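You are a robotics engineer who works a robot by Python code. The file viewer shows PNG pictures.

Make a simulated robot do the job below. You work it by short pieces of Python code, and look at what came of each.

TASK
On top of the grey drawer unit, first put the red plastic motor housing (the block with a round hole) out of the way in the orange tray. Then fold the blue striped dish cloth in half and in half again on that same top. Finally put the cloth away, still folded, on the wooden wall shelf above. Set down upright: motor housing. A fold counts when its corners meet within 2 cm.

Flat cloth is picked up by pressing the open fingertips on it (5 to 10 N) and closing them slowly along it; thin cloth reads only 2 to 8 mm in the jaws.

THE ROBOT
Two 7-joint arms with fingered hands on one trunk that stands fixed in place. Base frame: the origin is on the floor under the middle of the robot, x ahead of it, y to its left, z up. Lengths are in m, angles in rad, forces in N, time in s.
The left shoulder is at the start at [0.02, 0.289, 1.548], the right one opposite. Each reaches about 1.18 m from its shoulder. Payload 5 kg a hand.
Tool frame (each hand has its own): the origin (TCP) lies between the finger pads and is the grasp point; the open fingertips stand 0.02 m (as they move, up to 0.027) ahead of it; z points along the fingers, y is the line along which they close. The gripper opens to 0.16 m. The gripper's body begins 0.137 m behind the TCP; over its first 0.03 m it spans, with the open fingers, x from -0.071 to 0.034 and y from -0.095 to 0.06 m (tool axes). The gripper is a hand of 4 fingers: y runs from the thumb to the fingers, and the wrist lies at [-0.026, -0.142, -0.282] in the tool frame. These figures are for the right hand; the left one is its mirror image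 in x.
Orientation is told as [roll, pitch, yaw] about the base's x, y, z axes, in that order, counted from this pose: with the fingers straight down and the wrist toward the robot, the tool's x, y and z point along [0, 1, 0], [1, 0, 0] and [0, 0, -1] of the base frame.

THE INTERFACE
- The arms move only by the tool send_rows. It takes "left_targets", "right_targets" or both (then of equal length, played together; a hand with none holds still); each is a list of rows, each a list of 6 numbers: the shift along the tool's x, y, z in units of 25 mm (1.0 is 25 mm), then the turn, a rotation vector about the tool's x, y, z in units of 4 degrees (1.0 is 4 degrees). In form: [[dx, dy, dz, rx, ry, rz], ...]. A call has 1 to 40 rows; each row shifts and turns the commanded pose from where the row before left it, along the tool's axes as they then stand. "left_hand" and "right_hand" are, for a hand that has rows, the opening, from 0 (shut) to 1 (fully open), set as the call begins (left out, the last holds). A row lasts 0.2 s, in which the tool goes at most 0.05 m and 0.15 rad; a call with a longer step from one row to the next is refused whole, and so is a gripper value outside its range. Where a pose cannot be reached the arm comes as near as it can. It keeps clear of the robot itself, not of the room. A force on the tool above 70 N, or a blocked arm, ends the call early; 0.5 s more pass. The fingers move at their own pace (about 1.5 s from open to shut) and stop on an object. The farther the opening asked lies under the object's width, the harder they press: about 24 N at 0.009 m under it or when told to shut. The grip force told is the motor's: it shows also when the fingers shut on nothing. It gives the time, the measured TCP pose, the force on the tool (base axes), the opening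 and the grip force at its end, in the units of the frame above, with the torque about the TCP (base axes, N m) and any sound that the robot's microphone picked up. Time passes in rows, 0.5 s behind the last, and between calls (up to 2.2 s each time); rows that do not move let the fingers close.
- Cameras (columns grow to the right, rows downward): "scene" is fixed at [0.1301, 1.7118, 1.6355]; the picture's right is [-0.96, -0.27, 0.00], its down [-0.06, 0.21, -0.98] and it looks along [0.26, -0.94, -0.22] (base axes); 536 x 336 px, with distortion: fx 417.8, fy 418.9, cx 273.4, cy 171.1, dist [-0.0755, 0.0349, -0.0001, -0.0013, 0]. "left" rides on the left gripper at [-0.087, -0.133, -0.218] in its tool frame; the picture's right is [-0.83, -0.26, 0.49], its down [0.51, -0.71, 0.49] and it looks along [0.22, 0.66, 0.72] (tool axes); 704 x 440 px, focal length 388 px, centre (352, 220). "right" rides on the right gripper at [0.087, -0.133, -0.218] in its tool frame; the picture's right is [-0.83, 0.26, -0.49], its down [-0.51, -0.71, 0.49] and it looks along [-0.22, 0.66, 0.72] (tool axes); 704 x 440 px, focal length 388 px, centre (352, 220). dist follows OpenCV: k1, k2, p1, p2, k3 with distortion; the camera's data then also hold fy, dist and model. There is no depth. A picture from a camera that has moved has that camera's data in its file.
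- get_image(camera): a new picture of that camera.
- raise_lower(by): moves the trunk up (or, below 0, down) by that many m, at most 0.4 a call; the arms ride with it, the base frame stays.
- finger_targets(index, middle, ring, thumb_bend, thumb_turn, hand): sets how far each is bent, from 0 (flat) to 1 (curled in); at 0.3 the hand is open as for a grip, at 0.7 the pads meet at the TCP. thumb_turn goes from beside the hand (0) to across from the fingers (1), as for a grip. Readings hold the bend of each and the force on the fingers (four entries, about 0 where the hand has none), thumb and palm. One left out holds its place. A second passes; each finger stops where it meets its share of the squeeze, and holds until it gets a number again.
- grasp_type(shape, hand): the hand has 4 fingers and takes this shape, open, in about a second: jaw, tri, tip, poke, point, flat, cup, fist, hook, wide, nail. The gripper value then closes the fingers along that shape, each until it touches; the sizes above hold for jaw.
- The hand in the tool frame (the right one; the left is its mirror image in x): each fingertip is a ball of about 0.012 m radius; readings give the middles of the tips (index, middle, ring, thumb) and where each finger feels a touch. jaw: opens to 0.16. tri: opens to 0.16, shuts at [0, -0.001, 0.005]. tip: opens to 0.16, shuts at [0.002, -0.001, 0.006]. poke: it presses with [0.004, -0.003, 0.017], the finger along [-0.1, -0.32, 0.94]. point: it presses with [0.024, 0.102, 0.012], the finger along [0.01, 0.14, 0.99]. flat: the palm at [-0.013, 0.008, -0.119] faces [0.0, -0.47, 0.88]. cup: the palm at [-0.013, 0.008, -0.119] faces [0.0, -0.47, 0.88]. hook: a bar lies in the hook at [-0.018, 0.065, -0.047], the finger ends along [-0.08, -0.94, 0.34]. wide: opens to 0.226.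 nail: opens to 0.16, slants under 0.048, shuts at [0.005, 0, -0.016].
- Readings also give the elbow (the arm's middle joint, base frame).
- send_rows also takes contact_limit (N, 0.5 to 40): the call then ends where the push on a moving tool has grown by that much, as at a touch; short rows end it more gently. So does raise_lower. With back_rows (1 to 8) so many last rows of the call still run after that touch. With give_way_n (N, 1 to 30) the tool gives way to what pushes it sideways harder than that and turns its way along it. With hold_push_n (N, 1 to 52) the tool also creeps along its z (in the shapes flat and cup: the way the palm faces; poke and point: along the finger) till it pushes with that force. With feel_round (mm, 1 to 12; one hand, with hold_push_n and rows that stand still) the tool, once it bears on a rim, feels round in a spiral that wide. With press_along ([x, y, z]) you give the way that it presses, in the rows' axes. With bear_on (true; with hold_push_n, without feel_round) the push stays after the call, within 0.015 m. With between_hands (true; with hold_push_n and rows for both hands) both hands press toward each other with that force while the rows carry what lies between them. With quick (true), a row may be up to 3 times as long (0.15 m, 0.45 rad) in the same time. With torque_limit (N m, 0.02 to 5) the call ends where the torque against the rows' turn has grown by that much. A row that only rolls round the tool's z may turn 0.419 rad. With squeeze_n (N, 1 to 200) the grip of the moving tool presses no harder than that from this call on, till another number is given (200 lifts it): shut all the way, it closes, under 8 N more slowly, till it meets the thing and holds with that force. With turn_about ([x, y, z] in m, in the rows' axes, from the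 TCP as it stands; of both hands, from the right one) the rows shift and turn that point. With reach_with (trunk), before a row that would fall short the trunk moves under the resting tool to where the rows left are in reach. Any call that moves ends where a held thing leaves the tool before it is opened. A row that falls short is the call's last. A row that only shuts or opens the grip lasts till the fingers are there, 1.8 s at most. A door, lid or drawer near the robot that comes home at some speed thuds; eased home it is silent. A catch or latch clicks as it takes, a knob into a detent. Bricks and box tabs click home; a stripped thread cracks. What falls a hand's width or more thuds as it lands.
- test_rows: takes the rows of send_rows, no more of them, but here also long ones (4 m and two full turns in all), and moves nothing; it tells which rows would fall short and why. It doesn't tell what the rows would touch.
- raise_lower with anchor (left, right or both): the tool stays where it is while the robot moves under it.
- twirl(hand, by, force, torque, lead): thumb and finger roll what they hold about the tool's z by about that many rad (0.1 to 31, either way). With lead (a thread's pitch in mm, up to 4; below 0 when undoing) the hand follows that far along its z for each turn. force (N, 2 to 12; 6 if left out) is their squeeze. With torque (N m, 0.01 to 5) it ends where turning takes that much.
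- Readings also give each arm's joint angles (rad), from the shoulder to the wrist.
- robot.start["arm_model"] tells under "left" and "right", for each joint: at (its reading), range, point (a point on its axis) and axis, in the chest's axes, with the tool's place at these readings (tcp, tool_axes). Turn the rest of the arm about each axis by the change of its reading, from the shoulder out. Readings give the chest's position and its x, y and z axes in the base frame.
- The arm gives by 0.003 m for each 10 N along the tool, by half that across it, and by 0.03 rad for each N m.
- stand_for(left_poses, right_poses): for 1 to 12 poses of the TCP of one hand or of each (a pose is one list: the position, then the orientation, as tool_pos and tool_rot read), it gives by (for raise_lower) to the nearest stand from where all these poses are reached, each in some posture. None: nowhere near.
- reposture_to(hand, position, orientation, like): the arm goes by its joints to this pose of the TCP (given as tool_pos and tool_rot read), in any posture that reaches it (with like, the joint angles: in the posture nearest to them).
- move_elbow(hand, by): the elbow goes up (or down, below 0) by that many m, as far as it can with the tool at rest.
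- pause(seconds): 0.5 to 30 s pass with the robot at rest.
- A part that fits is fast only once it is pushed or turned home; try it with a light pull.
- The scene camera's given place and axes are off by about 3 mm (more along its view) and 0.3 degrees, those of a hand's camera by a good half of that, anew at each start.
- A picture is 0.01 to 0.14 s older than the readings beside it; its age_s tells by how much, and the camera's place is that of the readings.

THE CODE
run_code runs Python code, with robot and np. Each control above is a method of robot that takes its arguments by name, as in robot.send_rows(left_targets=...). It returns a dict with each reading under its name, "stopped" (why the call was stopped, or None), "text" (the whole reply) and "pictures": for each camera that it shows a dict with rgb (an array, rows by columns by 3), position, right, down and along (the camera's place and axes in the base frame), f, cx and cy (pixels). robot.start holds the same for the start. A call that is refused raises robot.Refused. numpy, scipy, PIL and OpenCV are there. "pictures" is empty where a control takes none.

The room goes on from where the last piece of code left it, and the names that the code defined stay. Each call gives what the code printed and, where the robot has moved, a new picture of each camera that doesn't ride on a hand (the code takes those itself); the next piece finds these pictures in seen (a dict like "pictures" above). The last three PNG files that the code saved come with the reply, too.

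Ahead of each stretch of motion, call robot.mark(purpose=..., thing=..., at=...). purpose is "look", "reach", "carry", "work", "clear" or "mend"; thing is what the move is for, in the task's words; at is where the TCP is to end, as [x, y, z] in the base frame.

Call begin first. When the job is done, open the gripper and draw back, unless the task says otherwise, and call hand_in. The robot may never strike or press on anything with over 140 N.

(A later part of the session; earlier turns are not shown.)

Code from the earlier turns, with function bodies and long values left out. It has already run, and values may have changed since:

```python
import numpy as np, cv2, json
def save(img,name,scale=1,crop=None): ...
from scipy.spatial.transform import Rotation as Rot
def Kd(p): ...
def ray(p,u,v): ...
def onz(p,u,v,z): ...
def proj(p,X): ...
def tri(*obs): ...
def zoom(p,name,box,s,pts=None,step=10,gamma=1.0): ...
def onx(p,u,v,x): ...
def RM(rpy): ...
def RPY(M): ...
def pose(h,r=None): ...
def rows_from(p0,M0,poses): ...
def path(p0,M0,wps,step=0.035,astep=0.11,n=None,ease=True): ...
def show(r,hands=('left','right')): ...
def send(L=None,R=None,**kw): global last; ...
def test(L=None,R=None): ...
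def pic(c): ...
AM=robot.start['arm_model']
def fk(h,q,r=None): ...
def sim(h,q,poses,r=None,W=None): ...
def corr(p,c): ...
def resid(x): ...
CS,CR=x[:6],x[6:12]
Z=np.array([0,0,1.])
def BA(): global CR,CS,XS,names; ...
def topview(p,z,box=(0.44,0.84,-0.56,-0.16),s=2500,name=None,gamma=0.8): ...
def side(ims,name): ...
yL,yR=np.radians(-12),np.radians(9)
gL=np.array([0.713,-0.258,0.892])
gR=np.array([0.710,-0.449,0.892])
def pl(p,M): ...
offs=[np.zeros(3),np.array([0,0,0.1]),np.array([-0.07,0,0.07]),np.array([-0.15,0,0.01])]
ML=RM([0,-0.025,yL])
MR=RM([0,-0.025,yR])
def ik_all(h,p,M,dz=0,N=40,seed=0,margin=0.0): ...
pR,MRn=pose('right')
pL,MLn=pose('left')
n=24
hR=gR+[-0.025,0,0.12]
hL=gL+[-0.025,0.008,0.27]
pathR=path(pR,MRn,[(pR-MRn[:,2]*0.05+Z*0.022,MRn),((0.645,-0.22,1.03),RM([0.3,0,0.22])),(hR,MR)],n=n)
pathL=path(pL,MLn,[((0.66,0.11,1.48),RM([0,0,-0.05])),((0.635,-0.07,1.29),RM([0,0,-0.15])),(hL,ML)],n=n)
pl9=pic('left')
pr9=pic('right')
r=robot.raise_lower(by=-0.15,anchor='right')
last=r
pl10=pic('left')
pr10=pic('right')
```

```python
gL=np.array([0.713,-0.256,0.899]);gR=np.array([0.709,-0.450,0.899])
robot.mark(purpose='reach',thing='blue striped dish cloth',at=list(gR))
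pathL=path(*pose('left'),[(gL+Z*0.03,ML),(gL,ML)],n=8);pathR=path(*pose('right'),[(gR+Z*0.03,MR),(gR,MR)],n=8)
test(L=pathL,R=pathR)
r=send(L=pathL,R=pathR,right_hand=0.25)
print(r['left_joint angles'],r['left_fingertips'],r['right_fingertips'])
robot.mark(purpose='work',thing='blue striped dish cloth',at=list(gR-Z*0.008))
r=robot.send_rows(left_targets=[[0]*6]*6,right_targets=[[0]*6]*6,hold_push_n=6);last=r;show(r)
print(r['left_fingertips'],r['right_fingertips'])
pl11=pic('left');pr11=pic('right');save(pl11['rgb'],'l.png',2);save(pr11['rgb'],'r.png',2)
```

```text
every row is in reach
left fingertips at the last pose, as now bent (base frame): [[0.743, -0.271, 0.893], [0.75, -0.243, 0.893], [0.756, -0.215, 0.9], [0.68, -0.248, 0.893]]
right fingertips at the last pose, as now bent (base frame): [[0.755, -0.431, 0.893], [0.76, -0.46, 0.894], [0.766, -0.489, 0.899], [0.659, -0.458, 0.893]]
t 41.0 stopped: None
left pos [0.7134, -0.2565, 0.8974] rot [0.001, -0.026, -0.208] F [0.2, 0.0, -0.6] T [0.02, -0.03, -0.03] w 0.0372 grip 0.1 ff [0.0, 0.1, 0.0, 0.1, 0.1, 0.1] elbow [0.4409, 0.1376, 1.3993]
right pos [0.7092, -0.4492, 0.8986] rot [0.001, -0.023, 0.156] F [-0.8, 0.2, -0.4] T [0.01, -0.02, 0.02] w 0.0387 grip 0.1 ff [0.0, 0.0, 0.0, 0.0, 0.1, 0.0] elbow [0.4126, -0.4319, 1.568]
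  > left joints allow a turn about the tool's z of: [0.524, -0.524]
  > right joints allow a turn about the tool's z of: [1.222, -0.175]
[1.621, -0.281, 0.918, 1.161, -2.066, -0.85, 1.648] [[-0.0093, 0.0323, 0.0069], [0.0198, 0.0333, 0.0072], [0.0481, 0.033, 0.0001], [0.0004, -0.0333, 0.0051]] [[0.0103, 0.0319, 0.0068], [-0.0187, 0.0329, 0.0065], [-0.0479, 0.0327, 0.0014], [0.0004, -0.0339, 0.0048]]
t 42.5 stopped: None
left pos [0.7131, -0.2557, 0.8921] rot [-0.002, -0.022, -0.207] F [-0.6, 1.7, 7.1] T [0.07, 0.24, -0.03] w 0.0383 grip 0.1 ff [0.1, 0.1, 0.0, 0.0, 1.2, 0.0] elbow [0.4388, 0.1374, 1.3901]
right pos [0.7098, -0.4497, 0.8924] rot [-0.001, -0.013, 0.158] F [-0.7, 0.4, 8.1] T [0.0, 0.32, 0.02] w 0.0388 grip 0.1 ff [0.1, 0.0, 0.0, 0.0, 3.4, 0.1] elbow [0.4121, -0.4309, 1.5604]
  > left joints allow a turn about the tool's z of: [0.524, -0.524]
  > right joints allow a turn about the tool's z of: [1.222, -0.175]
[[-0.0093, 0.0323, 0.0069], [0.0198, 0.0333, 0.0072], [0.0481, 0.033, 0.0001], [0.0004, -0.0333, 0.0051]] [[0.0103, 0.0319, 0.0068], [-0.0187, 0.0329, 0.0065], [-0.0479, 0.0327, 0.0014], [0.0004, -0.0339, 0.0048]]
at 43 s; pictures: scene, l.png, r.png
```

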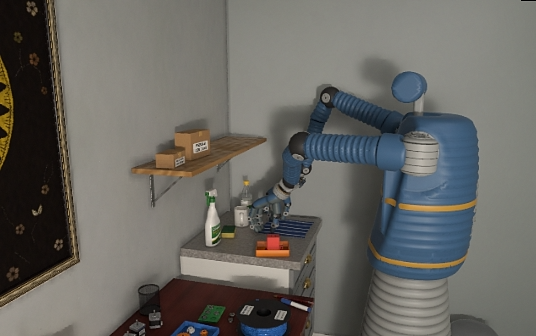

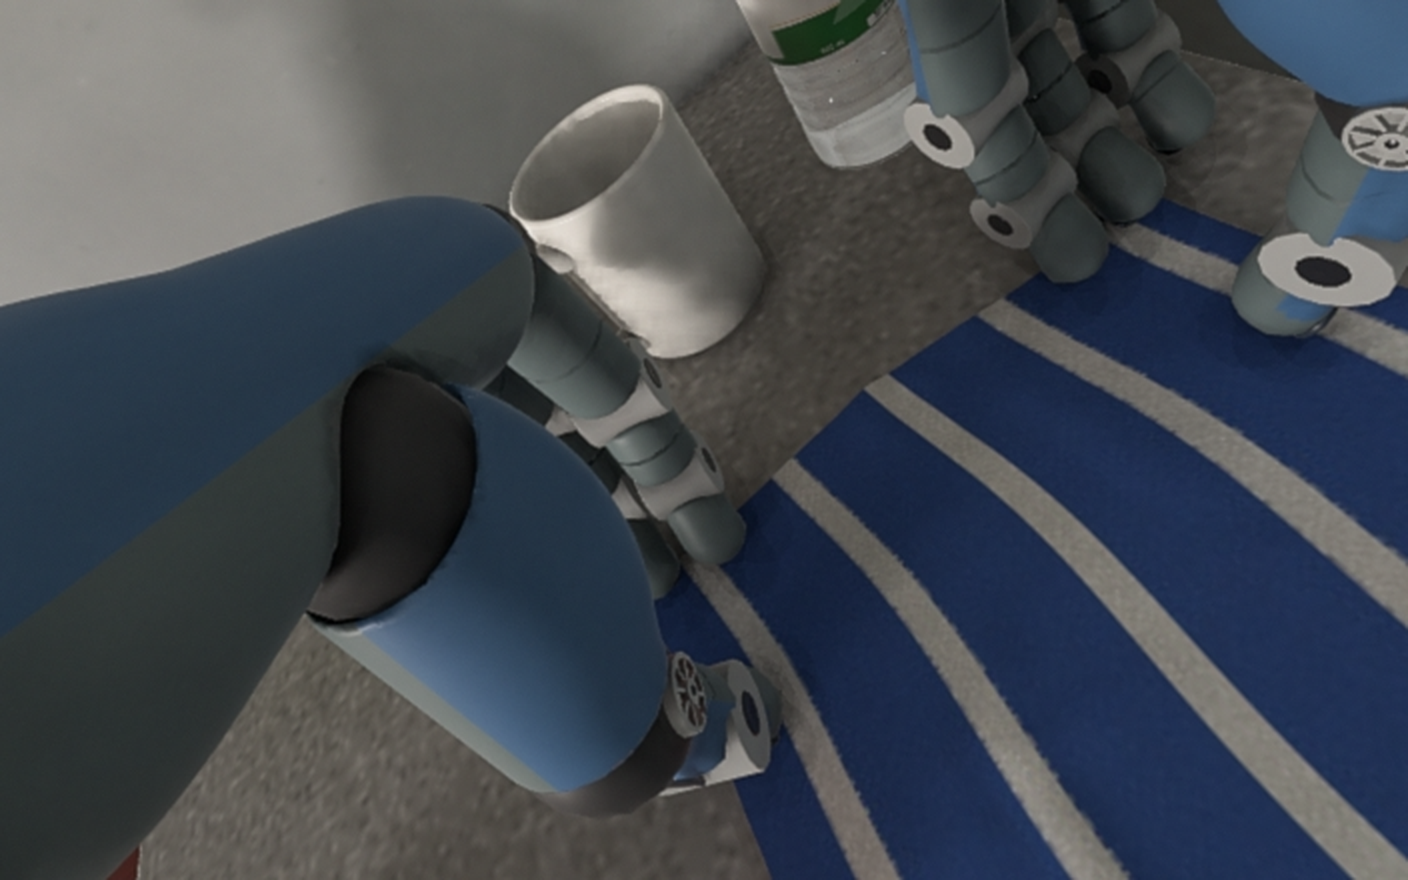

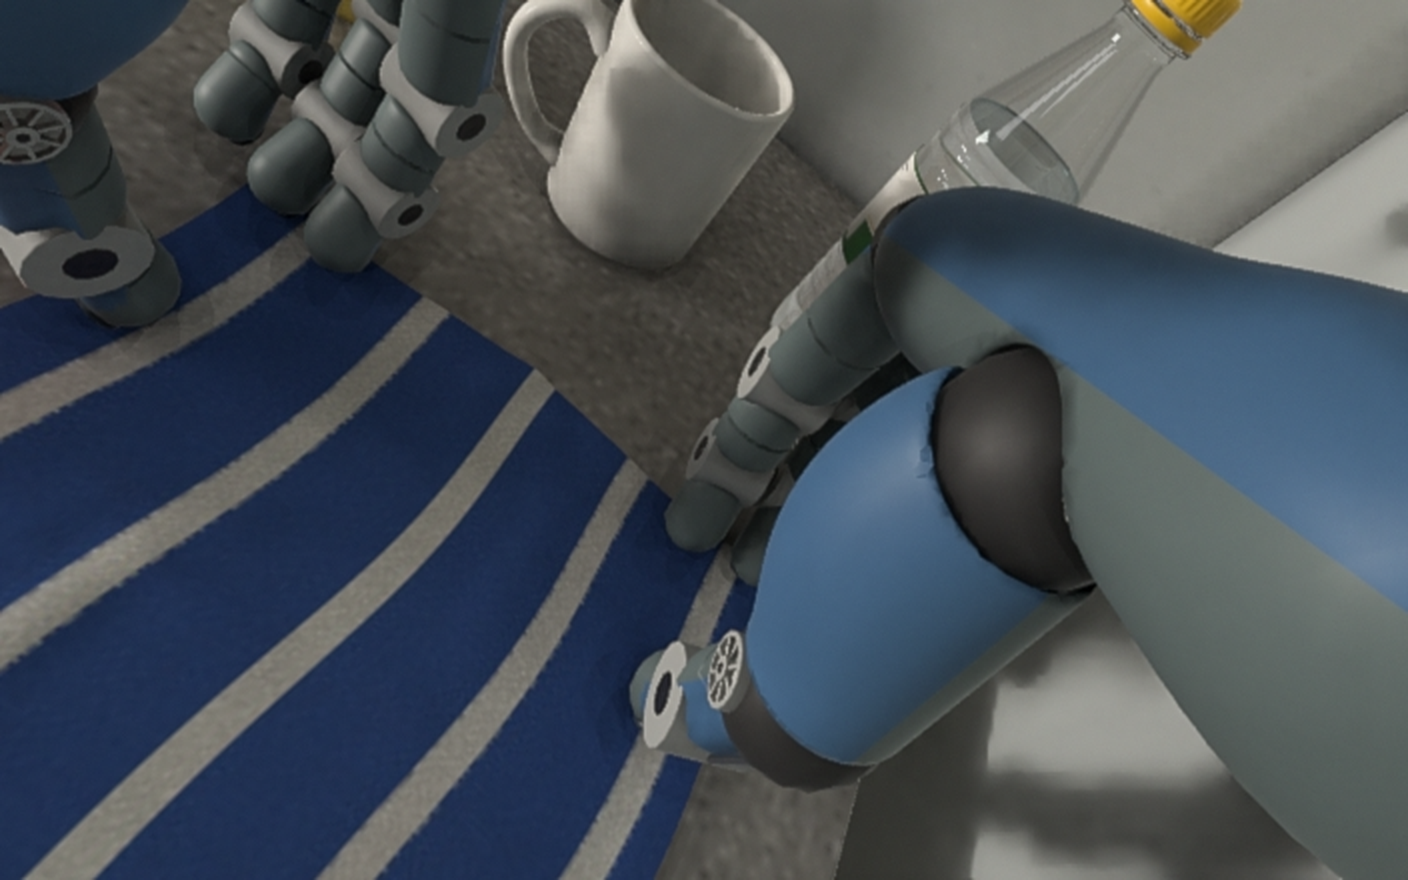

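```python
def turn_rows(h,rotvec_base,n,extra=0):
    p,M=pose(h);w=M.T@np.array(rotvec_base)/n/np.radians(4)
    return [[0,0,0]+[float(x) for x in w]]*n+[[0]*6]*extra
r=robot.send_rows(left_targets=turn_rows('left',pose('left')[1][:,0]*0.045,2,4),right_targets=turn_rows('right',pose('right')[1][:,0]*0.04,2,4),hold_push_n=6);last=r;show(r)
print(r['left_fingertips'],r['right_fingertips'])
```

```text
t 43.9 stopped: None
left pos [0.7139, -0.2551, 0.8911] rot [0.002, 0.008, -0.206] F [1.0, 1.2, 5.6] T [-0.08, -0.14, 0.01] w 0.0399 grip 0.1 ff [0.1, 0.0, 0.0, 0.1, 0.0, 0.1] elbow [0.4407, 0.1351, 1.3908]
right pos [0.711, -0.4466, 0.8906] rot [-0.003, 0.007, 0.156] F [-1.5, -0.4, 5.8] T [0.09, -0.17, 0.01] w 0.0388 grip 0.0 ff [0.0, 0.0, 0.0, 0.0, 0.0, 0.0] elbow [0.4128, -0.4346, 1.5626]
  > left joints allow a turn about the tool's z of: [0.524, -0.524]
  > right joints allow a turn about the tool's z of: [1.222, 0.0]
[[-0.0106, 0.0312, 0.0057], [0.0204, 0.033, 0.0054], [0.0481, 0.033, 0.0001], [0.0004, -0.0333, 0.0051]] [[0.0109, 0.0308, 0.0054], [-0.0187, 0.0329, 0.0065], [-0.0479, 0.0327, 0.0014], [0.0004, -0.0339, 0.0048]]
at 44 s; pictures: scene
```

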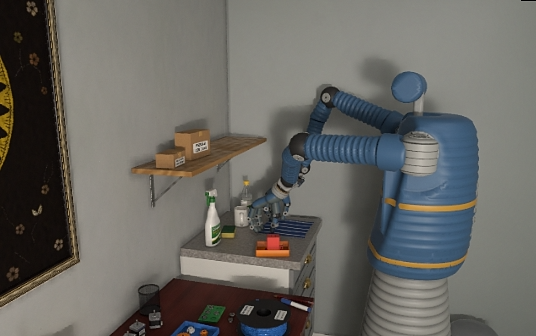

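```python
r=robot.send_rows(left_targets=turn_rows('left',pose('left')[1][:,0]*-0.012,1,2),right_targets=turn_rows('right',pose('right')[1][:,0]*-0.012,1,2),hold_push_n=7);last=r;show(r)
r=robot.send_rows(left_targets=[[0]*6]*4,right_targets=[[0]*6]*4,left_hand=0.12,right_hand=0.12,hold_push_n=7);last=r;show(r)
print(r['left_fingertips'],r['right_fingertips'])
def pics():
    global pl_,pr_,ps_
    pl_=pic('left');pr_=pic('right');ps_=pic('scene');save(pl_['rgb'],'l.png',2);save(pr_['rgb'],'r.png',2)
    HIST.append((pl_,pr_,ps_,last))
HIST=[]
pics()
```

```text
t 45.2 stopped: None
left pos [0.7153, -0.256, 0.8905] rot [-0.003, 0.0, -0.209] F [-1.3, -0.1, 5.0] T [-0.12, -0.22, -0.01] w 0.0417 grip 0.1 ff [0.0, 0.1, 0.0, 0.0, 0.0, 0.0] elbow [0.4419, 0.1358, 1.3906]
right pos [0.7111, -0.4465, 0.8904] rot [0.001, 0.003, 0.159] F [-1.3, -0.6, 6.1] T [0.07, -0.13, 0.0] w 0.0397 grip 0.0 ff [0.1, 0.0, 0.0, 0.0, 0.1, 0.1] elbow [0.4108, -0.4351, 1.5615]
  > left joints allow a turn about the tool's z of: [0.524, -0.524]
  > right joints allow a turn about the tool's z of: [1.222, -0.175]
t 46.6 stopped: None
left pos [0.7142, -0.2561, 0.8895] rot [-0.001, 0.002, -0.211] F [0.3, -0.7, 3.8] T [-0.04, -0.03, -0.02] w 0.0156 grip 4.6 ff [0.0, 0.1, 0.0, 0.0, 0.1, 0.0] elbow [0.4416, 0.1348, 1.3905]
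right pos [0.7106, -0.4487, 0.8899] rot [0.001, 0.005, 0.159] F [-0.1, 0.6, 2.2] T [0.03, -0.03, -0.02] w 0.0161 grip 2.4 ff [0.0, 0.0, 0.0, 0.0, 0.5, 0.0] elbow [0.4128, -0.4354, 1.5611]
  > left joints allow a turn about the tool's z of: [0.524, -0.524]
  > right joints allow a turn about the tool's z of: [1.222, -0.175]
[[-0.0104, 0.014, 0.0035], [0.0188, 0.0172, 0.0055], [0.0476, 0.0159, 0.0006], [-0.0011, -0.0115, 0.0024]] [[0.0106, 0.0162, 0.0054], [-0.0193, 0.0167, 0.0056], [-0.0472, 0.0151, 0.0007], [0.0008, -0.017, 0.0032]]
at 47 s; pictures: scene, l.png, r.png
```

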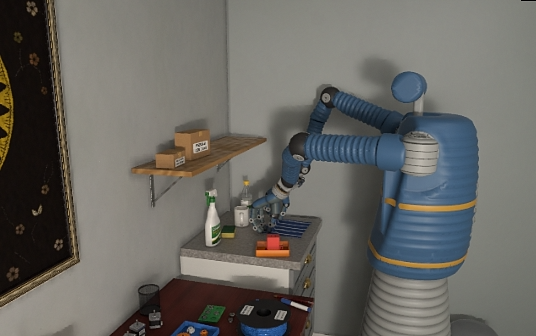

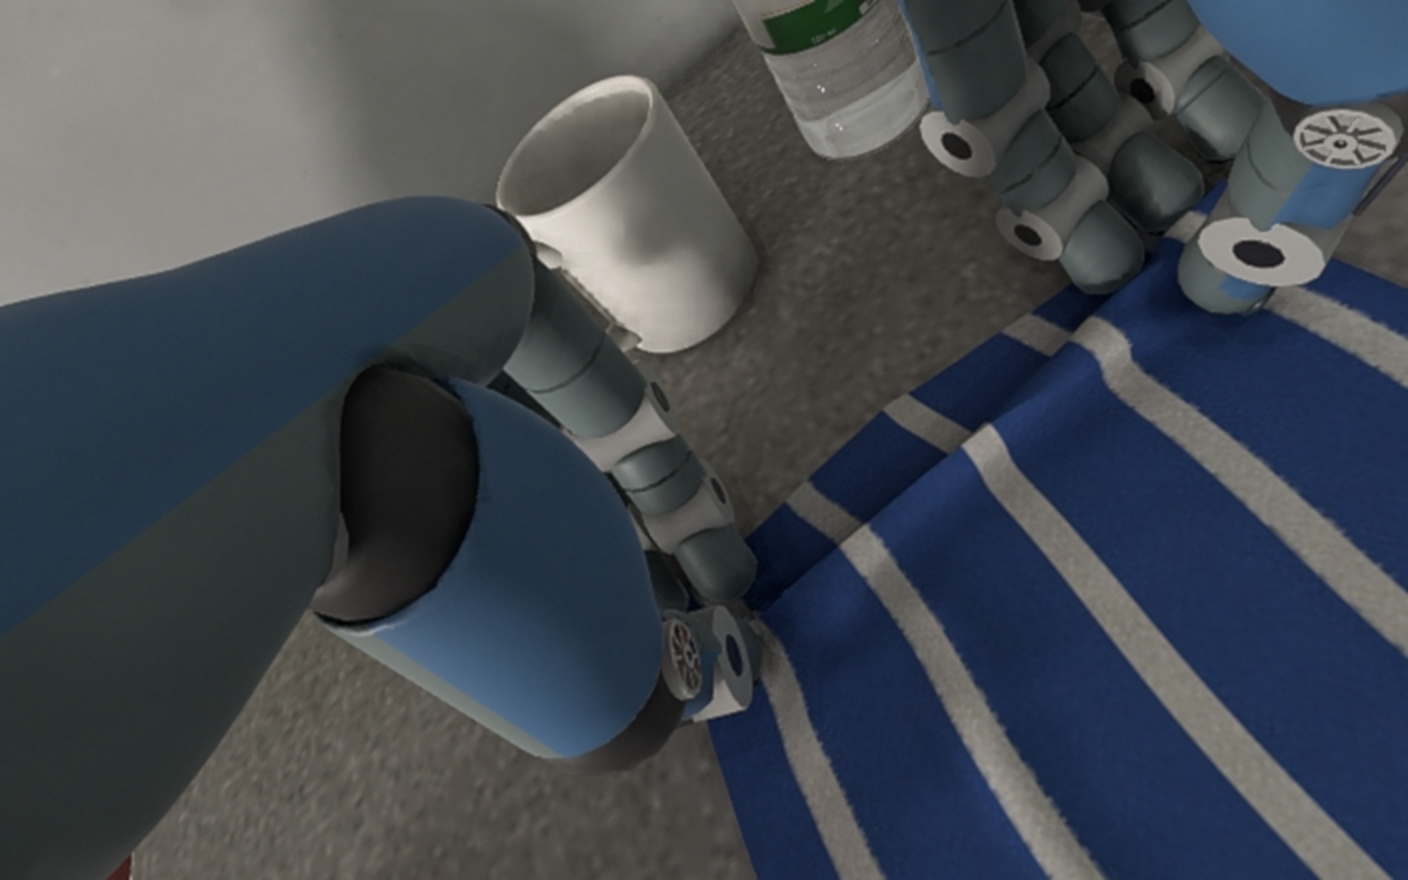

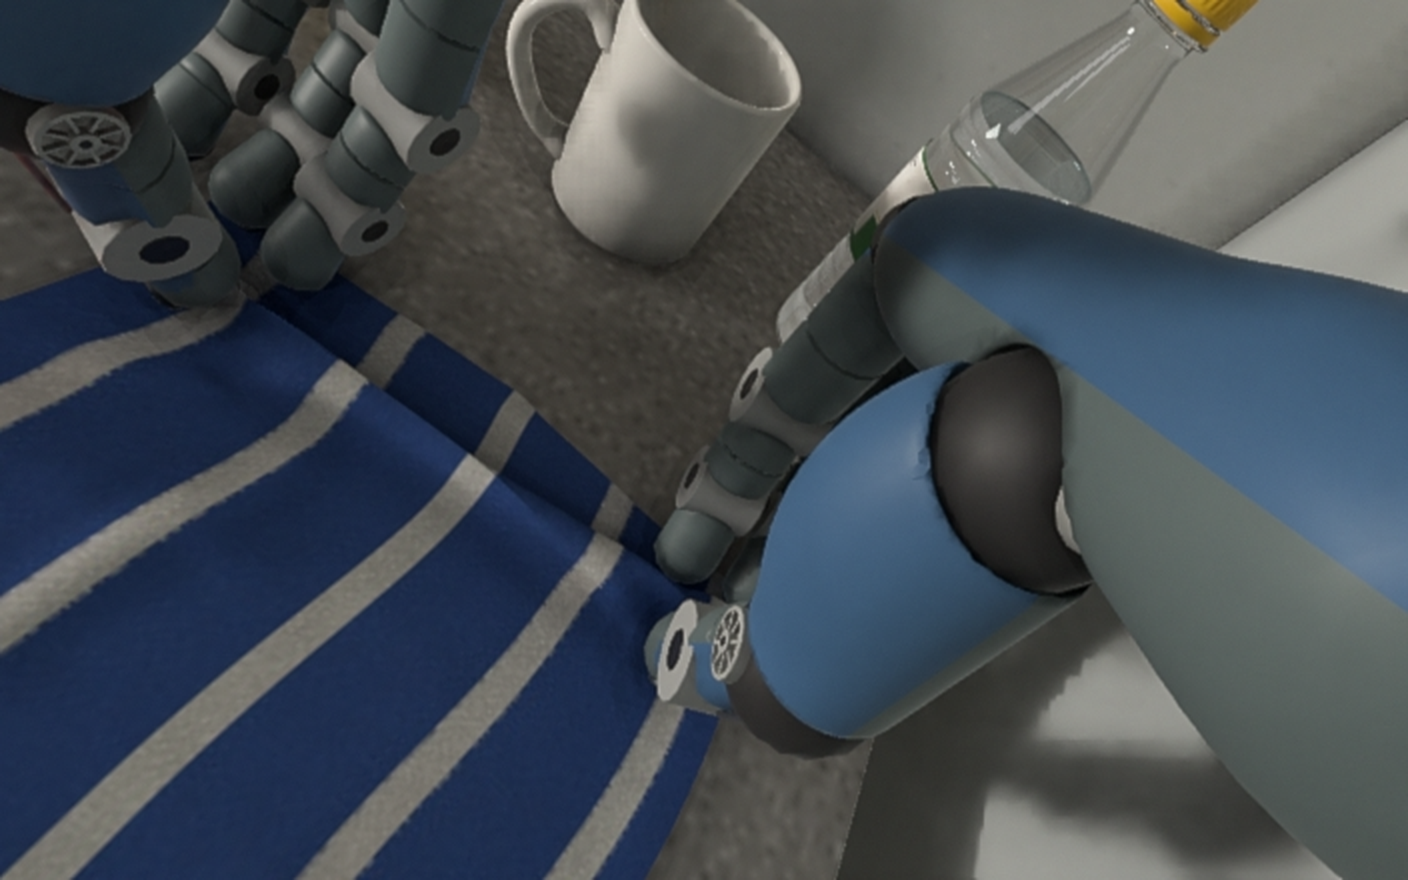

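```python
r=robot.send_rows(left_targets=[[0]*6]*5,right_targets=[[0]*6]*5,left_hand=0,right_hand=0,hold_push_n=6);last=r;show(r)
print(r['left_fingertips'],r['right_fingertips'])
pics()
zoom(pl_,'l.png',(300,60,704,400),3,gamma=0.7,step=20);zoom(pr_,'r.png',(0,60,404,400),3,gamma=0.7,step=20)
```

```text
t 49.3 stopped: None
left pos [0.7147, -0.2562, 0.8899] rot [-0.003, 0.002, -0.209] F [0.5, 0.7, 6.2] T [-0.08, -0.06, -0.03] w 0.0031 grip 23.8 ff [0.0, 0.0, 0.1, 0.0, 0.0, 0.0] elbow [0.4416, 0.1348, 1.3905]
right pos [0.7109, -0.4491, 0.8905] rot [0.001, 0.003, 0.157] F [-0.1, -0.5, 7.5] T [0.07, -0.05, -0.02] w 0.0053 grip 24.0 ff [0.0, 0.0, 0.1, 0.0, 0.0, 0.1] elbow [0.4103, -0.4357, 1.5603]
  > left joints allow a turn about the tool's z of: [0.524, -0.524]
  > right joints allow a turn about the tool's z of: [1.222, -0.175]
[[-0.0104, 0.0092, 0.0043], [0.0186, 0.0068, 0.0034], [0.0475, 0.0083, 0.0005], [-0.0018, -0.0058, 0.0003]] [[0.0112, 0.0107, 0.005], [-0.0192, 0.0115, 0.0059], [-0.0482, 0.0083, 0.0011], [0.0009, -0.0108, 0.0034]]
at 49 s; pictures: scene, l.png, r.png
```

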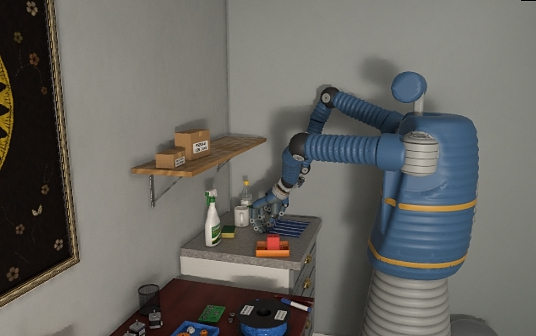

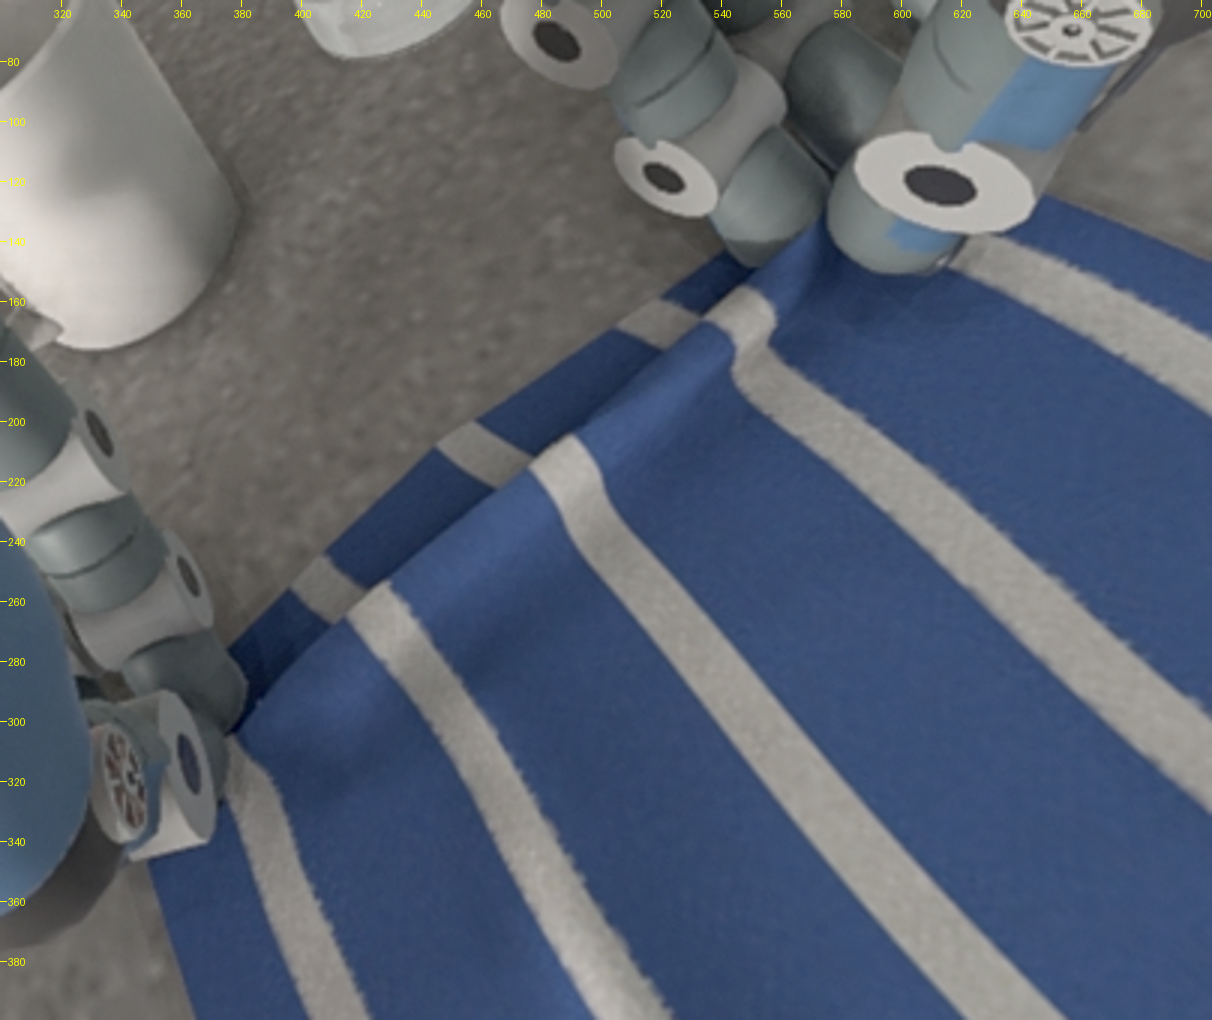

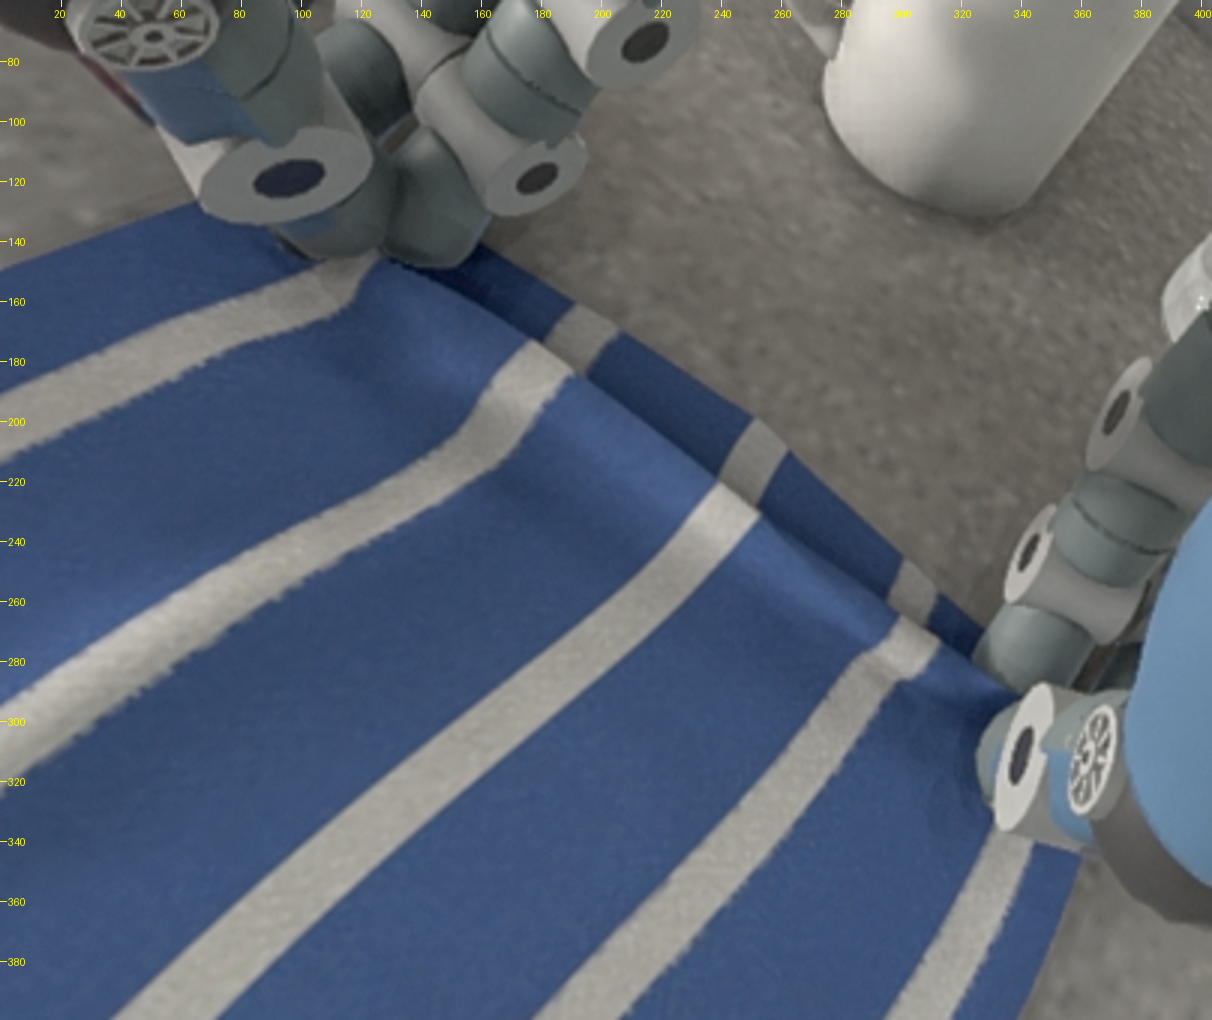

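```python
pL0,ML0=pose('left');pR0,MR0=pose('right')
d=np.array([-0.003,0,0.022])
robot.mark(purpose='work',thing='blue striped dish cloth',at=list(pR0+d))
r=send(L=path(pL0,ML0,[(pL0+d,ML0)],n=5),R=path(pR0,MR0,[(pR0+d,MR0)],n=5))
print(r['left_fingertips'],r['right_fingertips'])
pics()
zoom(pl_,'l.png',(300,60,704,400),3,gamma=0.7,step=20);zoom(pr_,'r.png',(0,60,404,400),3,gamma=0.7,step=20);zoom(ps_,'s.png',(235,185,325,255),12)
```

```text
t 50.9 stopped: stopped in row 5 (left hand): the held thing left the tool; the commanded pose is now the measured one
left pos [0.7117, -0.2546, 0.9057] rot [0.001, 0.003, -0.209] F [-0.3, 0.5, -0.1] T [0.01, -0.03, -0.01] w 0.0 grip 21.6 ff [0.0, 0.1, 0.0, 0.0, 0.1, 0.0] elbow [0.442, 0.1365, 1.4076]
right pos [0.7073, -0.4499, 0.9077] rot [-0.003, 0.009, 0.156] F [0.1, -0.7, -0.1] T [0.0, 0.01, 0.03] w 0.0037 grip 23.8 ff [0.0, 0.0, 0.0, 0.0, 0.0, 0.0] elbow [0.4022, -0.4359, 1.5763]
  > left joints allow a turn about the tool's z of: [0.524, -0.524]
  > right joints allow a turn about the tool's z of: [1.222, -0.175]
  > stopped in row 5 (left hand): the held thing left the tool; the commanded pose is now the measured one
[[-0.0107, 0.0077, 0.0063], [0.0189, 0.0059, 0.0064], [0.0478, 0.0051, 0.0001], [-0.0001, -0.0111, 0.005]] [[0.0106, 0.0117, 0.0068], [-0.0186, 0.0077, 0.0041], [-0.048, 0.0075, 0.0014], [-0.0002, -0.0104, 0.0026]]
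at 51 s; pictures: scene, l.png, r.png, s.png
```

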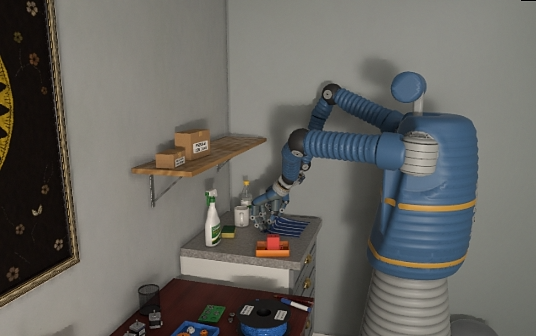

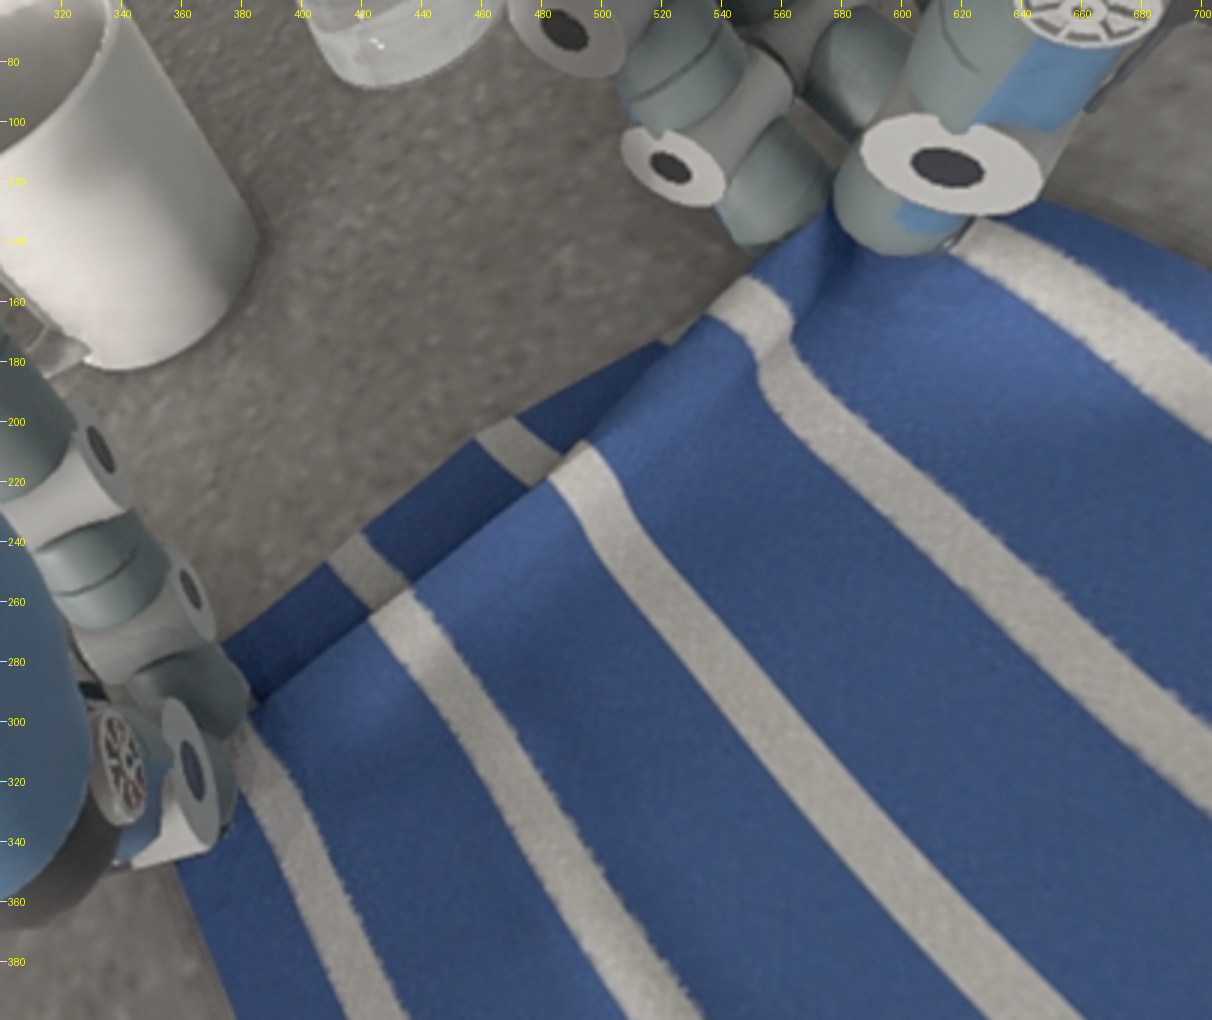

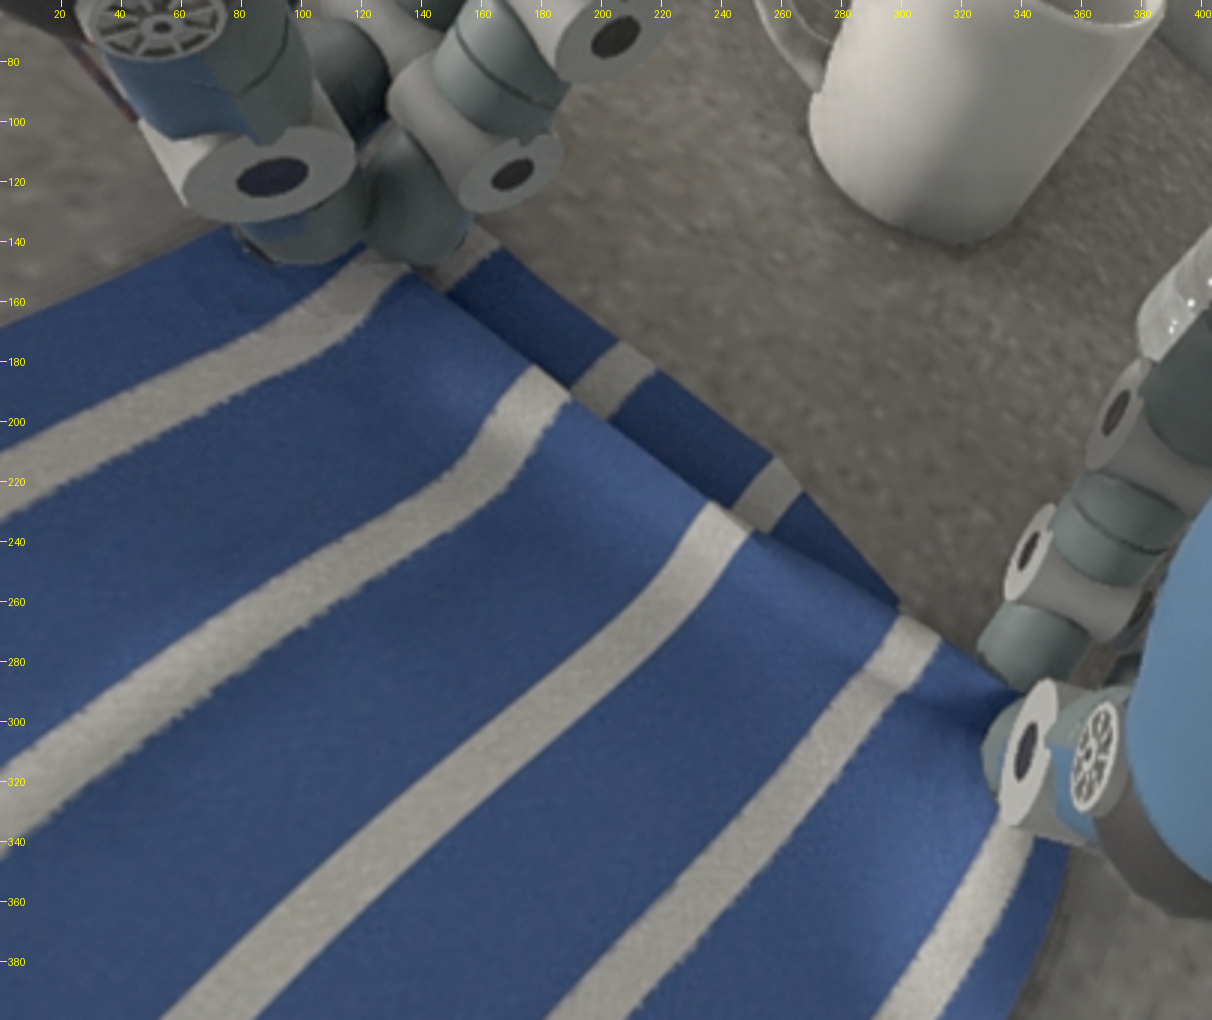

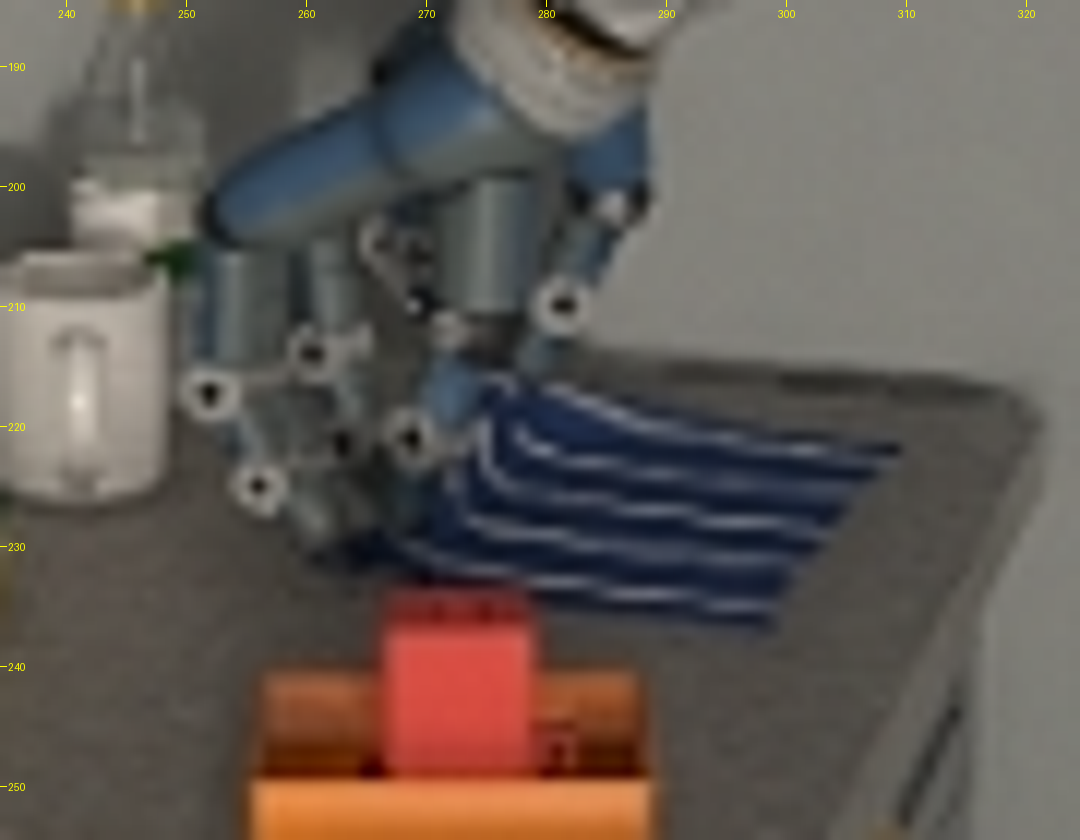

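```python
cr=corr(pr_,CR*0.5)
print('stripe2 end',tri((cr,212,178),(pl_,414.5,241.5)))
print('stripe3 end',tri((cr,262,217),(pl_,464,202)))
print('ridge s2',tri((cr,183,186.5),(pl_,429.5,260.5)))
print('ridge s3',tri((cr,243,231),(pl_,489,212.5)))
print('ridge s4',tri((cr,305.5,268),(pl_,542,158)))
print('stripe1 end',onz(cr,162,137,0.875),'ridge s1',onz(cr,128,147,0.882))
cs=corr(ps_,CS);print('near',onz(cs,299.3,236.8,0.873),onz(cs,309.5,221.7,0.873))
side([topview(pl_,0.875,box=(0.6,0.8,-0.5,-0.18)),topview(cr,0.875,box=(0.6,0.8,-0.5,-0.18))],'t.png')
```

```text
stripe2 end (array([ 0.7467, -0.3153,  0.8655]), [0.0014, 0.0014])
stripe3 end (array([ 0.7444, -0.3649,  0.8674]), [0.0015, 0.0015])
ridge s2 (array([ 0.7074, -0.3144,  0.8931]), [0.0014, 0.0014])
ridge s3 (array([ 0.7033, -0.3643,  0.8993]), [0.0016, 0.0016])
ridge s4 (array([ 0.708 , -0.4127,  0.9019]), [0.0015, 0.0015])
stripe1 end [ 0.7441 -0.2701  0.875 ] ridge s1 [ 0.715 -0.266  0.882]
near [ 0.5293 -0.2235  0.873 ] [ 0.5226 -0.463   0.873 ]
at 51 s; pictures: t.png
```

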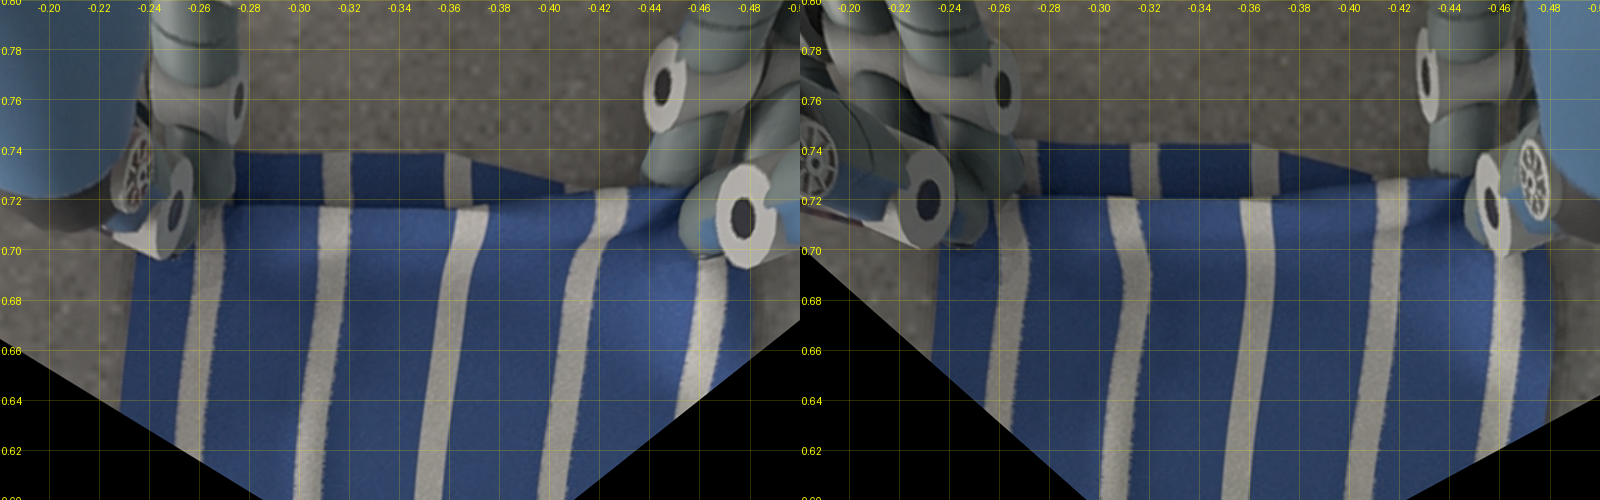

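```python
ML=RM([0,-0.002,yL]);g=np.array([0.709,-0.259,0.896])
robot.mark(purpose='mend',thing='blue striped dish cloth',at=list(g-Z*0.006))
p,M=pose('left')
r=send(L=[(p+Z*0.001,M),((g[0],g[1],0.906),ML),((g[0],g[1],0.902),ML),(g,ML)],left_hand=0.21)
r=robot.send_rows(left_targets=[[0]*6]*6,hold_push_n=8);last=r;show(r);print(r['left_fingertips'])
pics()
zoom(pl_,'l.png',(300,60,704,400),3,gamma=0.7,step=20);zoom(pr_,'r.png',(0,60,404,400),3,gamma=0.7,step=20)
```

```text
t 52.4 stopped: None
left pos [0.7102, -0.2594, 0.8972] rot [-0.001, -0.007, -0.21] F [0.2, 0.1, -0.9] T [-0.04, 0.03, 0.0] w 0.032 grip 0.1 ff [0.0, 0.0, 0.1, 0.0, 0.1, 0.0] elbow [0.4397, 0.1338, 1.4002]
  > left joints allow a turn about the tool's z of: [0.524, -0.524]
t 54.1 stopped: None
left pos [0.7098, -0.2589, 0.891] rot [-0.002, -0.002, -0.209] F [-1.4, 0.2, 9.1] T [0.01, 0.27, 0.02] w 0.0336 grip 0.0 ff [0.0, 0.0, 0.0, 0.0, 3.9, 0.1] elbow [0.4398, 0.1315, 1.3966]
right pos [0.7071, -0.4499, 0.9079] rot [-0.003, 0.009, 0.156] F [0.0, -0.6, -0.3] T [0.01, -0.01, 0.0] w 0.0037 grip 23.9 ff [0.0, 0.0, 0.1, 0.0, 0.0, 0.0] elbow [0.4048, -0.438, 1.5754]
  > left joints allow a turn about the tool's z of: [0.524, -0.524]
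[[-0.011, 0.0293, 0.0058], [0.0186, 0.0292, 0.0055], [0.0481, 0.0299, -0.0001], [-0.0006, -0.031, 0.0042]]
at 54 s; pictures: scene, l.png, r.png
```

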